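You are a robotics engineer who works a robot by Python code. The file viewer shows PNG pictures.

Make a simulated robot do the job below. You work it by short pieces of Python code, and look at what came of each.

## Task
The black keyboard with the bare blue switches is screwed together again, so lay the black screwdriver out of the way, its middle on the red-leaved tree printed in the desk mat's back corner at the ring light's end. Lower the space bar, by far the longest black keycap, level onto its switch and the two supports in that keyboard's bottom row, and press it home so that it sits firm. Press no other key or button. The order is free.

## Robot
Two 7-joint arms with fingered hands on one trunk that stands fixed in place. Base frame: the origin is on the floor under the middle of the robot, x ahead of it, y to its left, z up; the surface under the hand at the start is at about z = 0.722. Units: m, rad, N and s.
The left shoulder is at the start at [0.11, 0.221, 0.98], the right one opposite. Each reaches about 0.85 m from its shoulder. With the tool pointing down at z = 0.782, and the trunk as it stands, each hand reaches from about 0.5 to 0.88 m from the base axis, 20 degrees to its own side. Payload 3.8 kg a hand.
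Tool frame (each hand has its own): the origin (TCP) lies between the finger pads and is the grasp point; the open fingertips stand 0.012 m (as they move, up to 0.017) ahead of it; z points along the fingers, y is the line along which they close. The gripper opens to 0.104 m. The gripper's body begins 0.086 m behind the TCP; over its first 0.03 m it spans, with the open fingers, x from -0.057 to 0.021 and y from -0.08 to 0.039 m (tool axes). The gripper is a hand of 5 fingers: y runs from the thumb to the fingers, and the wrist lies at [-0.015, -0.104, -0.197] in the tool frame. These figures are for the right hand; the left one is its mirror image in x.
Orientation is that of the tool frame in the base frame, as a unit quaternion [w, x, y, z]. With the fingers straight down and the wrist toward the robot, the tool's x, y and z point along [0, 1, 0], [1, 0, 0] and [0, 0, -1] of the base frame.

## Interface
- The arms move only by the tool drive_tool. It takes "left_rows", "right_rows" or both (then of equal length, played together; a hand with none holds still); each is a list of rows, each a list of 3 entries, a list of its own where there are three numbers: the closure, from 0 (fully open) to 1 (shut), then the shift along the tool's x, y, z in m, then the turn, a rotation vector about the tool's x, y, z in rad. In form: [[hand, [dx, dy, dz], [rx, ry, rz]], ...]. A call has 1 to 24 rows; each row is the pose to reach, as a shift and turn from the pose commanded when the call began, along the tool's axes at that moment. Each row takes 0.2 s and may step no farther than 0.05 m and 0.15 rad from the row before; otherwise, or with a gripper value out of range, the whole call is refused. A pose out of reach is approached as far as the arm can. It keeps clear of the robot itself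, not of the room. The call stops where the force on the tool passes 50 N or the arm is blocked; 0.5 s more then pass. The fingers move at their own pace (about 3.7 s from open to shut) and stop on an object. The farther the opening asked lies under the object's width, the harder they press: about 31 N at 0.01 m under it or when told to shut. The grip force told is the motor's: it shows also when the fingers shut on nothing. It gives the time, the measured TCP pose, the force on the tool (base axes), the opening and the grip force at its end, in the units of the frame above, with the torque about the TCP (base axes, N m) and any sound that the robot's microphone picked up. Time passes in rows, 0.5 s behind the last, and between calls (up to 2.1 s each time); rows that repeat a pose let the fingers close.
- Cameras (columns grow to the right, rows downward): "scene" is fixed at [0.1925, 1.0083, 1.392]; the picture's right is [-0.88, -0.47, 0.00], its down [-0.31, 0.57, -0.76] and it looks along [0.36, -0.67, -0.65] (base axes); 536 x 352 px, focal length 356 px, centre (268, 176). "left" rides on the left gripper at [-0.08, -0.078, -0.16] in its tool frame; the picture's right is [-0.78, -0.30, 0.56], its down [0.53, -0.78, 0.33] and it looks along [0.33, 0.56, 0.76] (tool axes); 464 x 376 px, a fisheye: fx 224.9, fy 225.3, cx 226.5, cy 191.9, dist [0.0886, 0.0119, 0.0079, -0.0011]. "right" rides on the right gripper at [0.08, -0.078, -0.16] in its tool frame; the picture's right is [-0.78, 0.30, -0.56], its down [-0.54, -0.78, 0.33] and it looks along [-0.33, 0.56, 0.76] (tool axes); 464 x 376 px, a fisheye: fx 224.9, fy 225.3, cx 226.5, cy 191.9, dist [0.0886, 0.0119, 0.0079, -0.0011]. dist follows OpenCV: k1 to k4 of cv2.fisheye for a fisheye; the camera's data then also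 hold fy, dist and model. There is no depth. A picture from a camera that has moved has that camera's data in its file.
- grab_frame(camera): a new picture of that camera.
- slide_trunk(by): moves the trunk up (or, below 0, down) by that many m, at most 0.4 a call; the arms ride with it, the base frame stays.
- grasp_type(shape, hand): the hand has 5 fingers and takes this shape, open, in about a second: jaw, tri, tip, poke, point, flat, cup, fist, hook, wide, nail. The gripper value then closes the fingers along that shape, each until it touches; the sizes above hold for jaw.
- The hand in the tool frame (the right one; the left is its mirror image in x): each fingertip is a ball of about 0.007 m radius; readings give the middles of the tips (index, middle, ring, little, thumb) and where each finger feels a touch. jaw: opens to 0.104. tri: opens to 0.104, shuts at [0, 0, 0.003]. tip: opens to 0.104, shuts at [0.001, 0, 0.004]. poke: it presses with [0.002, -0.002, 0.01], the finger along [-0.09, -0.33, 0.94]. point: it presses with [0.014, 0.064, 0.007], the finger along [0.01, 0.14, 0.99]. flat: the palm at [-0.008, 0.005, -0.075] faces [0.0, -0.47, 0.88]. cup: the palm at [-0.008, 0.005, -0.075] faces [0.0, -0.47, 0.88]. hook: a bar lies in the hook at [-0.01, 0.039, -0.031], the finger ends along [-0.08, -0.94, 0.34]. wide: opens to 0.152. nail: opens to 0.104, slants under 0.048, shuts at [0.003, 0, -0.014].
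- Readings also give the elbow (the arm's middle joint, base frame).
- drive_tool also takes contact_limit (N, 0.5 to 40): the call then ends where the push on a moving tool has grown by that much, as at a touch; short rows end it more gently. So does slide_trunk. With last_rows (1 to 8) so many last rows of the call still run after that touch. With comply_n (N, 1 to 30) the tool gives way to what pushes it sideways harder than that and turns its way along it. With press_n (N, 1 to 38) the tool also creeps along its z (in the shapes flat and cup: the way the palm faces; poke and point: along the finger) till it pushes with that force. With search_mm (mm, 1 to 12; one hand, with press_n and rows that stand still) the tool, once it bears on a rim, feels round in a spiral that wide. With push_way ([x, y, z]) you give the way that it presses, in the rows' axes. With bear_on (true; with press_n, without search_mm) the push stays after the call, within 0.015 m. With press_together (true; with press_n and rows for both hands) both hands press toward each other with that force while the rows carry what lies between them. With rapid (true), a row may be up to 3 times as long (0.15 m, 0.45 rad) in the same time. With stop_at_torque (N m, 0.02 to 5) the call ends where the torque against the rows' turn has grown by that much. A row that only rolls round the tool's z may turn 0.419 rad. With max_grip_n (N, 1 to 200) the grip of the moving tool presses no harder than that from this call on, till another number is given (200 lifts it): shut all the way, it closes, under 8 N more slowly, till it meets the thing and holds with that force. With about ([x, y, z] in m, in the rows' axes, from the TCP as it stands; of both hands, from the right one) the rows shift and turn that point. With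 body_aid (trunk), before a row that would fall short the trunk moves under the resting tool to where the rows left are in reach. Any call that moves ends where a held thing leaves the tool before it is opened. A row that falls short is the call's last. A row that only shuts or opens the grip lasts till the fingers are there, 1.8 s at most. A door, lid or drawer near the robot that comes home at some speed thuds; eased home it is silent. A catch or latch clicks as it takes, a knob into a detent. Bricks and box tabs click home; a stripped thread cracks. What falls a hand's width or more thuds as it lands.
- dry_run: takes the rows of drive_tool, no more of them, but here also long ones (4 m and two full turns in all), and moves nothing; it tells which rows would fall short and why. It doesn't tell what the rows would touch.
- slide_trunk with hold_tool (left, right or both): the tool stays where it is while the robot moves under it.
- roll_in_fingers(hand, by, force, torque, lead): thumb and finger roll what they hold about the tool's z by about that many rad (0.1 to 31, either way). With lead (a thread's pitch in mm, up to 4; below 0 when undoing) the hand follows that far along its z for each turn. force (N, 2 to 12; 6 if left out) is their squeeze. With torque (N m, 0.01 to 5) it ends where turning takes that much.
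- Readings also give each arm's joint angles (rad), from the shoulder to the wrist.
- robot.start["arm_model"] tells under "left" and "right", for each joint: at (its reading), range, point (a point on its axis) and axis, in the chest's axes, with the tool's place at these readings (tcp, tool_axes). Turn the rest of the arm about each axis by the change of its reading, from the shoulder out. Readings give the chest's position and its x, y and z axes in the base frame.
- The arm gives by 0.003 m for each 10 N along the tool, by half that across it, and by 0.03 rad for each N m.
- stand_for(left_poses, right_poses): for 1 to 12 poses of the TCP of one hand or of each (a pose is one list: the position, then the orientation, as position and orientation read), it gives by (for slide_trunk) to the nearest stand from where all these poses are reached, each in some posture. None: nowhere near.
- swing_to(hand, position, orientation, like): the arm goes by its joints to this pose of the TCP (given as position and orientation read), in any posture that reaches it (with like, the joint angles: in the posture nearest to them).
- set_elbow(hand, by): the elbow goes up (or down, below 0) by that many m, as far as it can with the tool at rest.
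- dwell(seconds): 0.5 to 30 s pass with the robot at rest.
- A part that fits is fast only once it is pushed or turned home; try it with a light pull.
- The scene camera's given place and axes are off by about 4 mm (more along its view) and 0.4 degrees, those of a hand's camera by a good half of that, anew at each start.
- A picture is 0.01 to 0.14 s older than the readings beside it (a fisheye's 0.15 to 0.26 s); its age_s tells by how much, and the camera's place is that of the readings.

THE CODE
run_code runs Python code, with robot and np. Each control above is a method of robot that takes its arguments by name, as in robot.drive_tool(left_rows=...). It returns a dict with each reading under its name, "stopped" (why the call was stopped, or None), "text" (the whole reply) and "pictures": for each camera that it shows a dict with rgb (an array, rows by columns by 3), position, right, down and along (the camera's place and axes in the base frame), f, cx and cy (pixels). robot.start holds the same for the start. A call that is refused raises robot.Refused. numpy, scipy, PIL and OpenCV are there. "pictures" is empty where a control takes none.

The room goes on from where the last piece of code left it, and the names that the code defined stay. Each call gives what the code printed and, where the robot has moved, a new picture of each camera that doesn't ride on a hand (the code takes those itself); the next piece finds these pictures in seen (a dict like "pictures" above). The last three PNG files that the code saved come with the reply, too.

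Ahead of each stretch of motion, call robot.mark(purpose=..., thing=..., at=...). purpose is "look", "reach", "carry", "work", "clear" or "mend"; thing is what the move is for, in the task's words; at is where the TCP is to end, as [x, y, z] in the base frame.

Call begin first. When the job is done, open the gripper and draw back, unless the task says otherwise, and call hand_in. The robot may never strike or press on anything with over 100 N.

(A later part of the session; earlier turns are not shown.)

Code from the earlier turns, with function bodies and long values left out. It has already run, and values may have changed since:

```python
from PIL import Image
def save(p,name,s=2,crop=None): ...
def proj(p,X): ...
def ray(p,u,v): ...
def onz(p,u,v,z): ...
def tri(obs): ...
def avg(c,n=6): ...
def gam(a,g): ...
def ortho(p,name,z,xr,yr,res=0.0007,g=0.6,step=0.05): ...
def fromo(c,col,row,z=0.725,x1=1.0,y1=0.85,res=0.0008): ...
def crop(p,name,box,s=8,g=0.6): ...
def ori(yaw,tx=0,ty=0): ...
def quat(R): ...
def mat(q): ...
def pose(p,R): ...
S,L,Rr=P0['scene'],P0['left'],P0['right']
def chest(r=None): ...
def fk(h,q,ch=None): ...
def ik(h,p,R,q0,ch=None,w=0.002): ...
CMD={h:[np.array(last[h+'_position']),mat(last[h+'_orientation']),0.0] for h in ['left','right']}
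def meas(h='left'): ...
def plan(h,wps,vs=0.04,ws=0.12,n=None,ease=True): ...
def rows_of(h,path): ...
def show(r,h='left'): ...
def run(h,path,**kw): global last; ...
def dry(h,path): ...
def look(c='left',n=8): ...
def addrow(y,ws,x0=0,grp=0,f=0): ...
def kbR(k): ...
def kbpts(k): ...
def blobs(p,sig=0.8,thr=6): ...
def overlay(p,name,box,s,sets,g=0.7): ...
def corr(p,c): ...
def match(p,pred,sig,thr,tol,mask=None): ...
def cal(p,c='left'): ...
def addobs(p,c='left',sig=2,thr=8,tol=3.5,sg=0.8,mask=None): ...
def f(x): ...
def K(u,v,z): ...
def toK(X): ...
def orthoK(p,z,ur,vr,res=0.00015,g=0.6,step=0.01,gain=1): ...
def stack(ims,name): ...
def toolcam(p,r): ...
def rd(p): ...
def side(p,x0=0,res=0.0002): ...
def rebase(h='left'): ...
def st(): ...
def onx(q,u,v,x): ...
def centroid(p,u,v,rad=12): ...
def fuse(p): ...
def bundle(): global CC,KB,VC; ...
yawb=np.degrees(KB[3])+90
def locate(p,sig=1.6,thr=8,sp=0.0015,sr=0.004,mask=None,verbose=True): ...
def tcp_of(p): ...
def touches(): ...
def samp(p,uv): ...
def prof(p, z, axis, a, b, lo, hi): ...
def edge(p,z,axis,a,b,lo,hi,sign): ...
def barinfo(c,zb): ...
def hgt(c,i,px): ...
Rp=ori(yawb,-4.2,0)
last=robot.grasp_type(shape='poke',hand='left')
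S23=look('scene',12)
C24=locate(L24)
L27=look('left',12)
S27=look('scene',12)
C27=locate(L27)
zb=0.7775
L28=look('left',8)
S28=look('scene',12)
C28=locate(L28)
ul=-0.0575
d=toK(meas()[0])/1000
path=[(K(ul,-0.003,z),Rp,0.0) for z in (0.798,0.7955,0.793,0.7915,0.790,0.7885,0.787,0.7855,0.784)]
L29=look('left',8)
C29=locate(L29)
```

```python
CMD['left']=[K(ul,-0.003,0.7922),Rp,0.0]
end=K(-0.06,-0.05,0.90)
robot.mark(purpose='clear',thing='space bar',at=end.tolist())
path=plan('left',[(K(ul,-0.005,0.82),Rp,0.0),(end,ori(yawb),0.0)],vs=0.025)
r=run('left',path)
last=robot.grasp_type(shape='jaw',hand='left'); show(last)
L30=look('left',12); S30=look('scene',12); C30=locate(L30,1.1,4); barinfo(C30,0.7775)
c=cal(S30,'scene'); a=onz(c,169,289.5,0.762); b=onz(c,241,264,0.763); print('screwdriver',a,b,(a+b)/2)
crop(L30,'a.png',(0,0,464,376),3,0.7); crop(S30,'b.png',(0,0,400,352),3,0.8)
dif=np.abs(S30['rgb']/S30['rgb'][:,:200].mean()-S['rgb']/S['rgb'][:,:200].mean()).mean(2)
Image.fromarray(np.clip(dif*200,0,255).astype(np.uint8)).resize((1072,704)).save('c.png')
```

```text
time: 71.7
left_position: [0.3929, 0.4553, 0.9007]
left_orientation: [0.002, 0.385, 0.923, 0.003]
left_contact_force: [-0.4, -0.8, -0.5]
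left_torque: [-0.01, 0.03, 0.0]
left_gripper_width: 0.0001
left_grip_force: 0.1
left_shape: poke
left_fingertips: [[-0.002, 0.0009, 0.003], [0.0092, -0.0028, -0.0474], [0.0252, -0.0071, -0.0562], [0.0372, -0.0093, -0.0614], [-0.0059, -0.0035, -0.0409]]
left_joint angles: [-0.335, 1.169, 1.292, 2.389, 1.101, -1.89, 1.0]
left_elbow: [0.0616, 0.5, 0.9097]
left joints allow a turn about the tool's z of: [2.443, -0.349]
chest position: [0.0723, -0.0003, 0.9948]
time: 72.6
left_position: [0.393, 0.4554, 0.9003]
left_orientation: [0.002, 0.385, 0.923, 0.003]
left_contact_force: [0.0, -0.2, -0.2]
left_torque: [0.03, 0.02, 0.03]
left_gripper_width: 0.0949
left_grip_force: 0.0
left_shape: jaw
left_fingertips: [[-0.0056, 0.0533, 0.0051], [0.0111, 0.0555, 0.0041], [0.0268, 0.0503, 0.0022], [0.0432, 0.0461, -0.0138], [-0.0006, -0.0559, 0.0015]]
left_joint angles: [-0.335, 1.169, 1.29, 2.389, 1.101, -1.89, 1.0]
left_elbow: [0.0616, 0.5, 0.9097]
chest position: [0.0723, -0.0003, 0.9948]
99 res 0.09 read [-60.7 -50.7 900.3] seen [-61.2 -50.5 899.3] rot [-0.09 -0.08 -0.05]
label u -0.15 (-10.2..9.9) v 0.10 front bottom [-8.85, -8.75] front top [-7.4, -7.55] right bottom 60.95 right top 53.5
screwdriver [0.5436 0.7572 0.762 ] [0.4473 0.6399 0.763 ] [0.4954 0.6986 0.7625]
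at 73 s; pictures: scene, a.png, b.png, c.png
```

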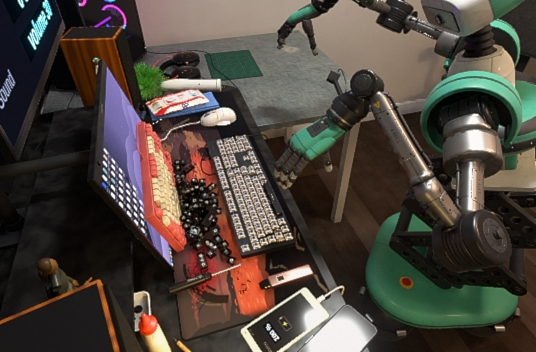

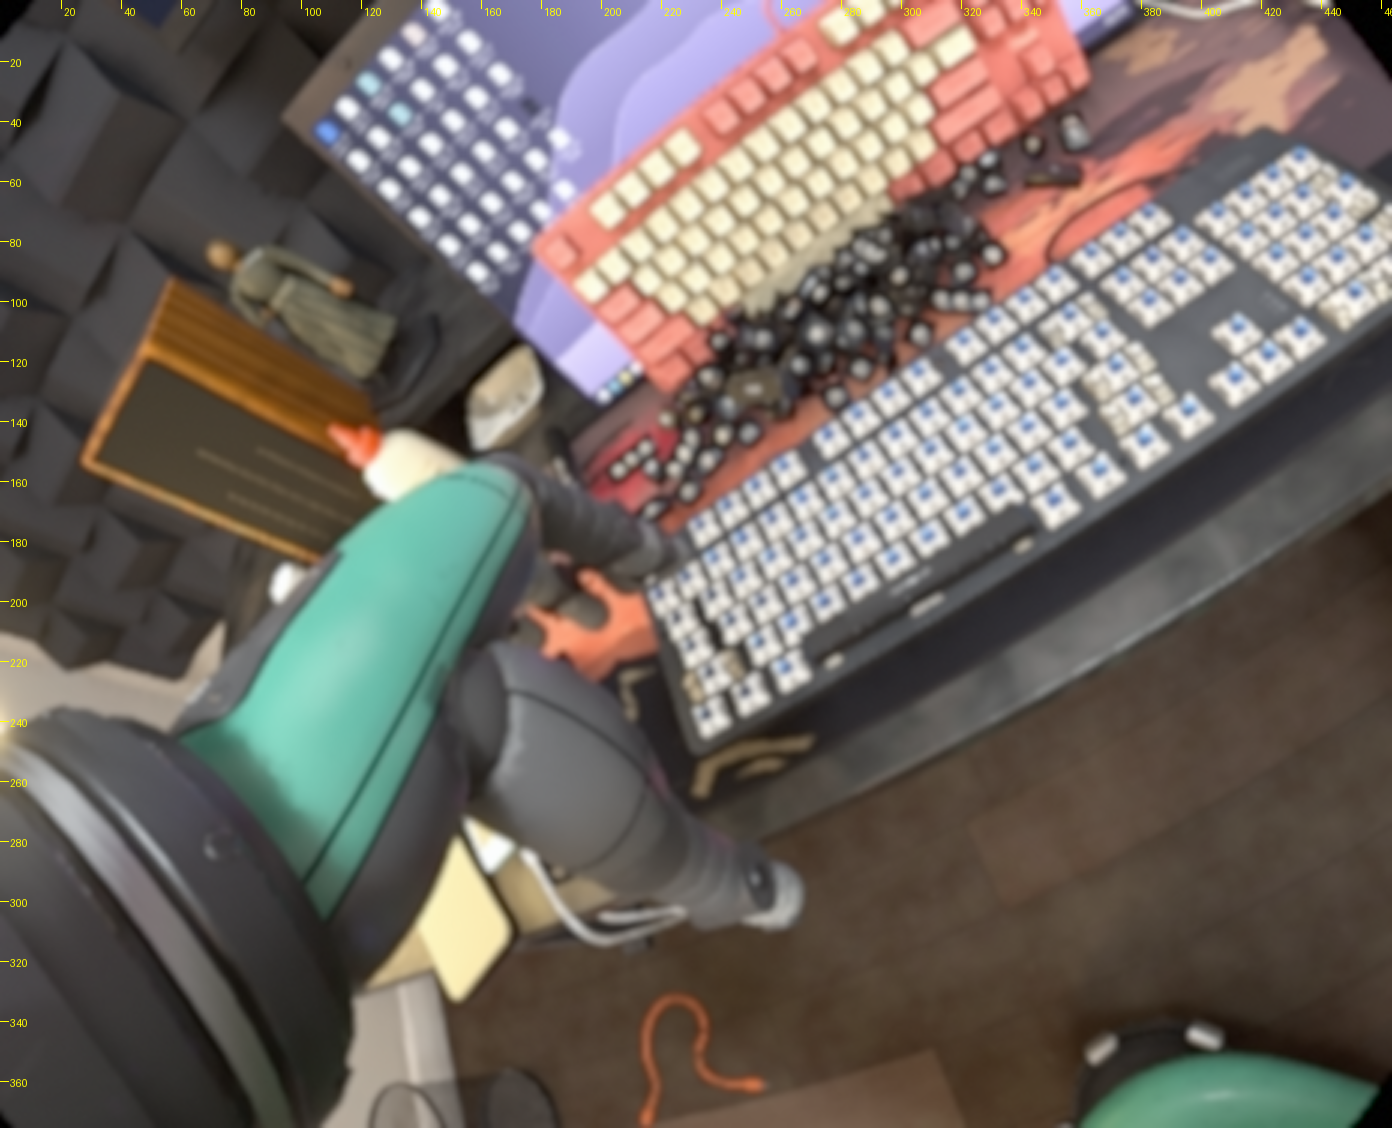

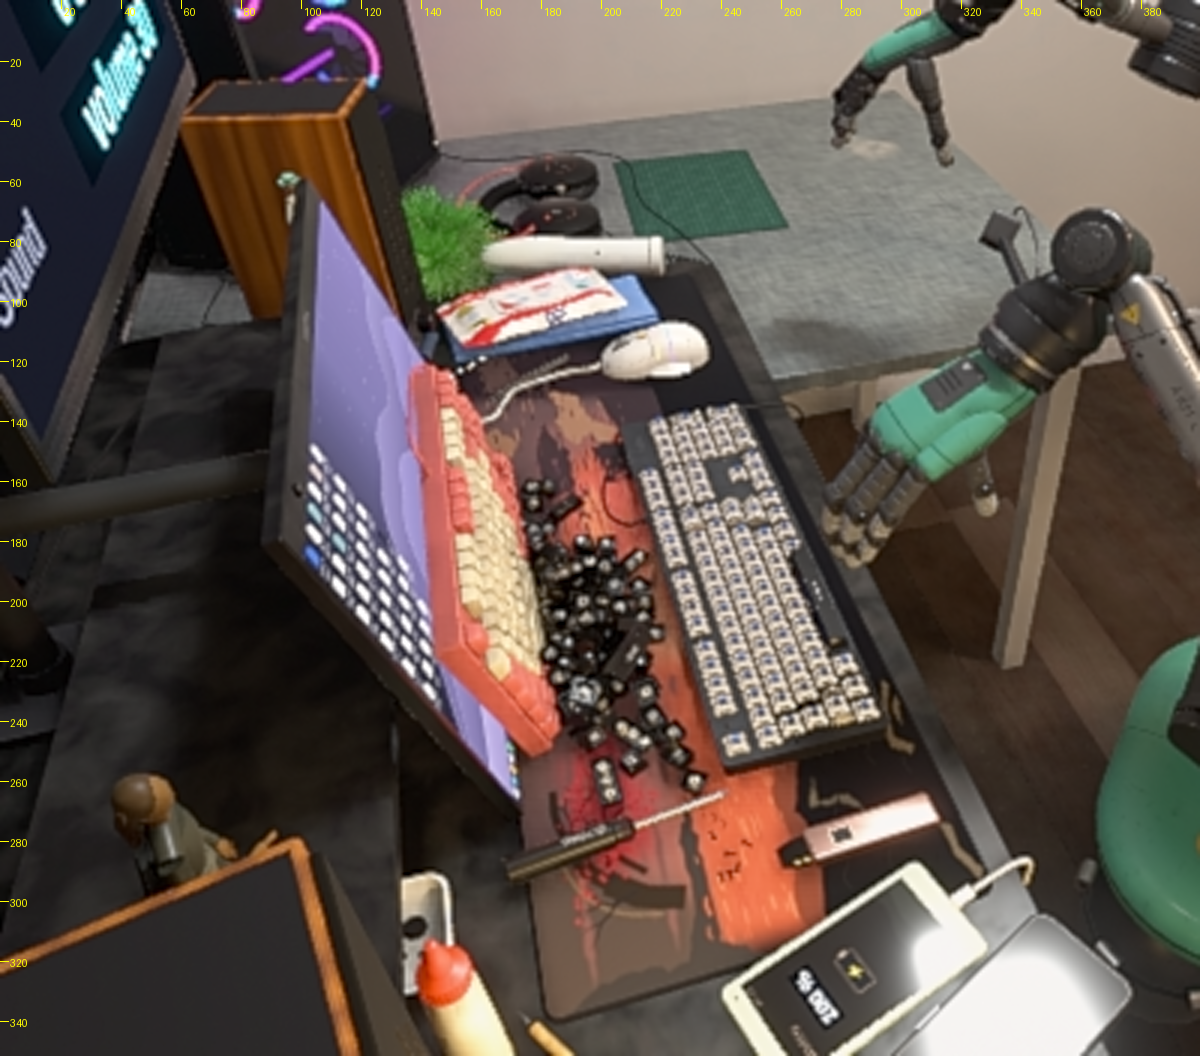

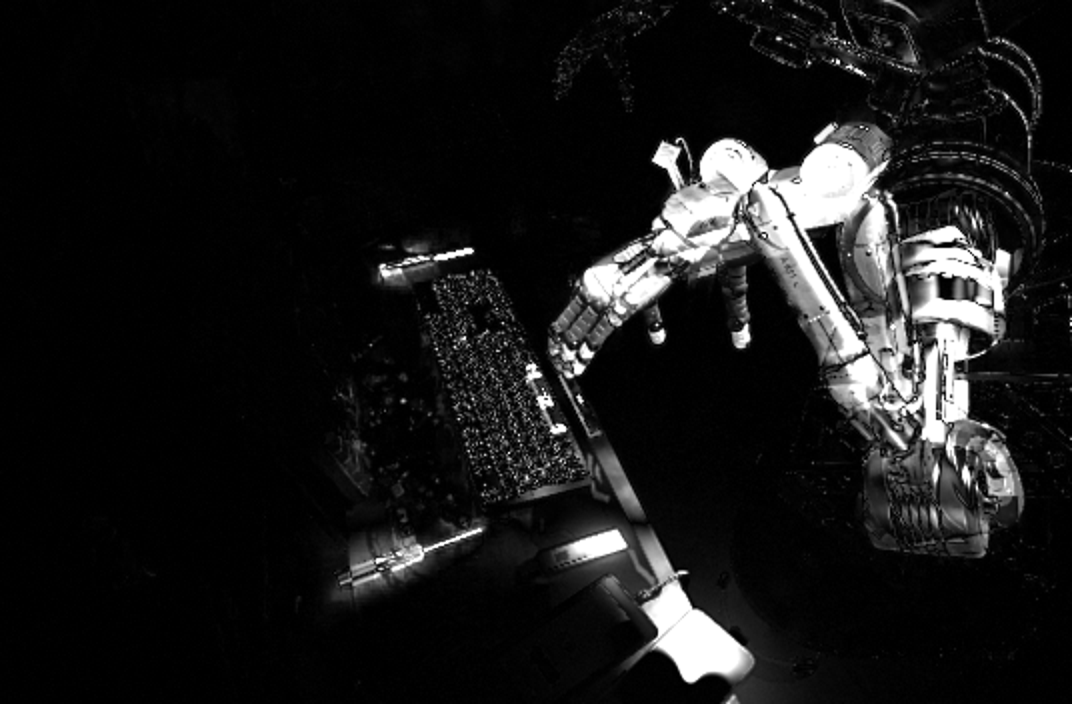

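Request:
hand_in()

```text
Handed in.
```

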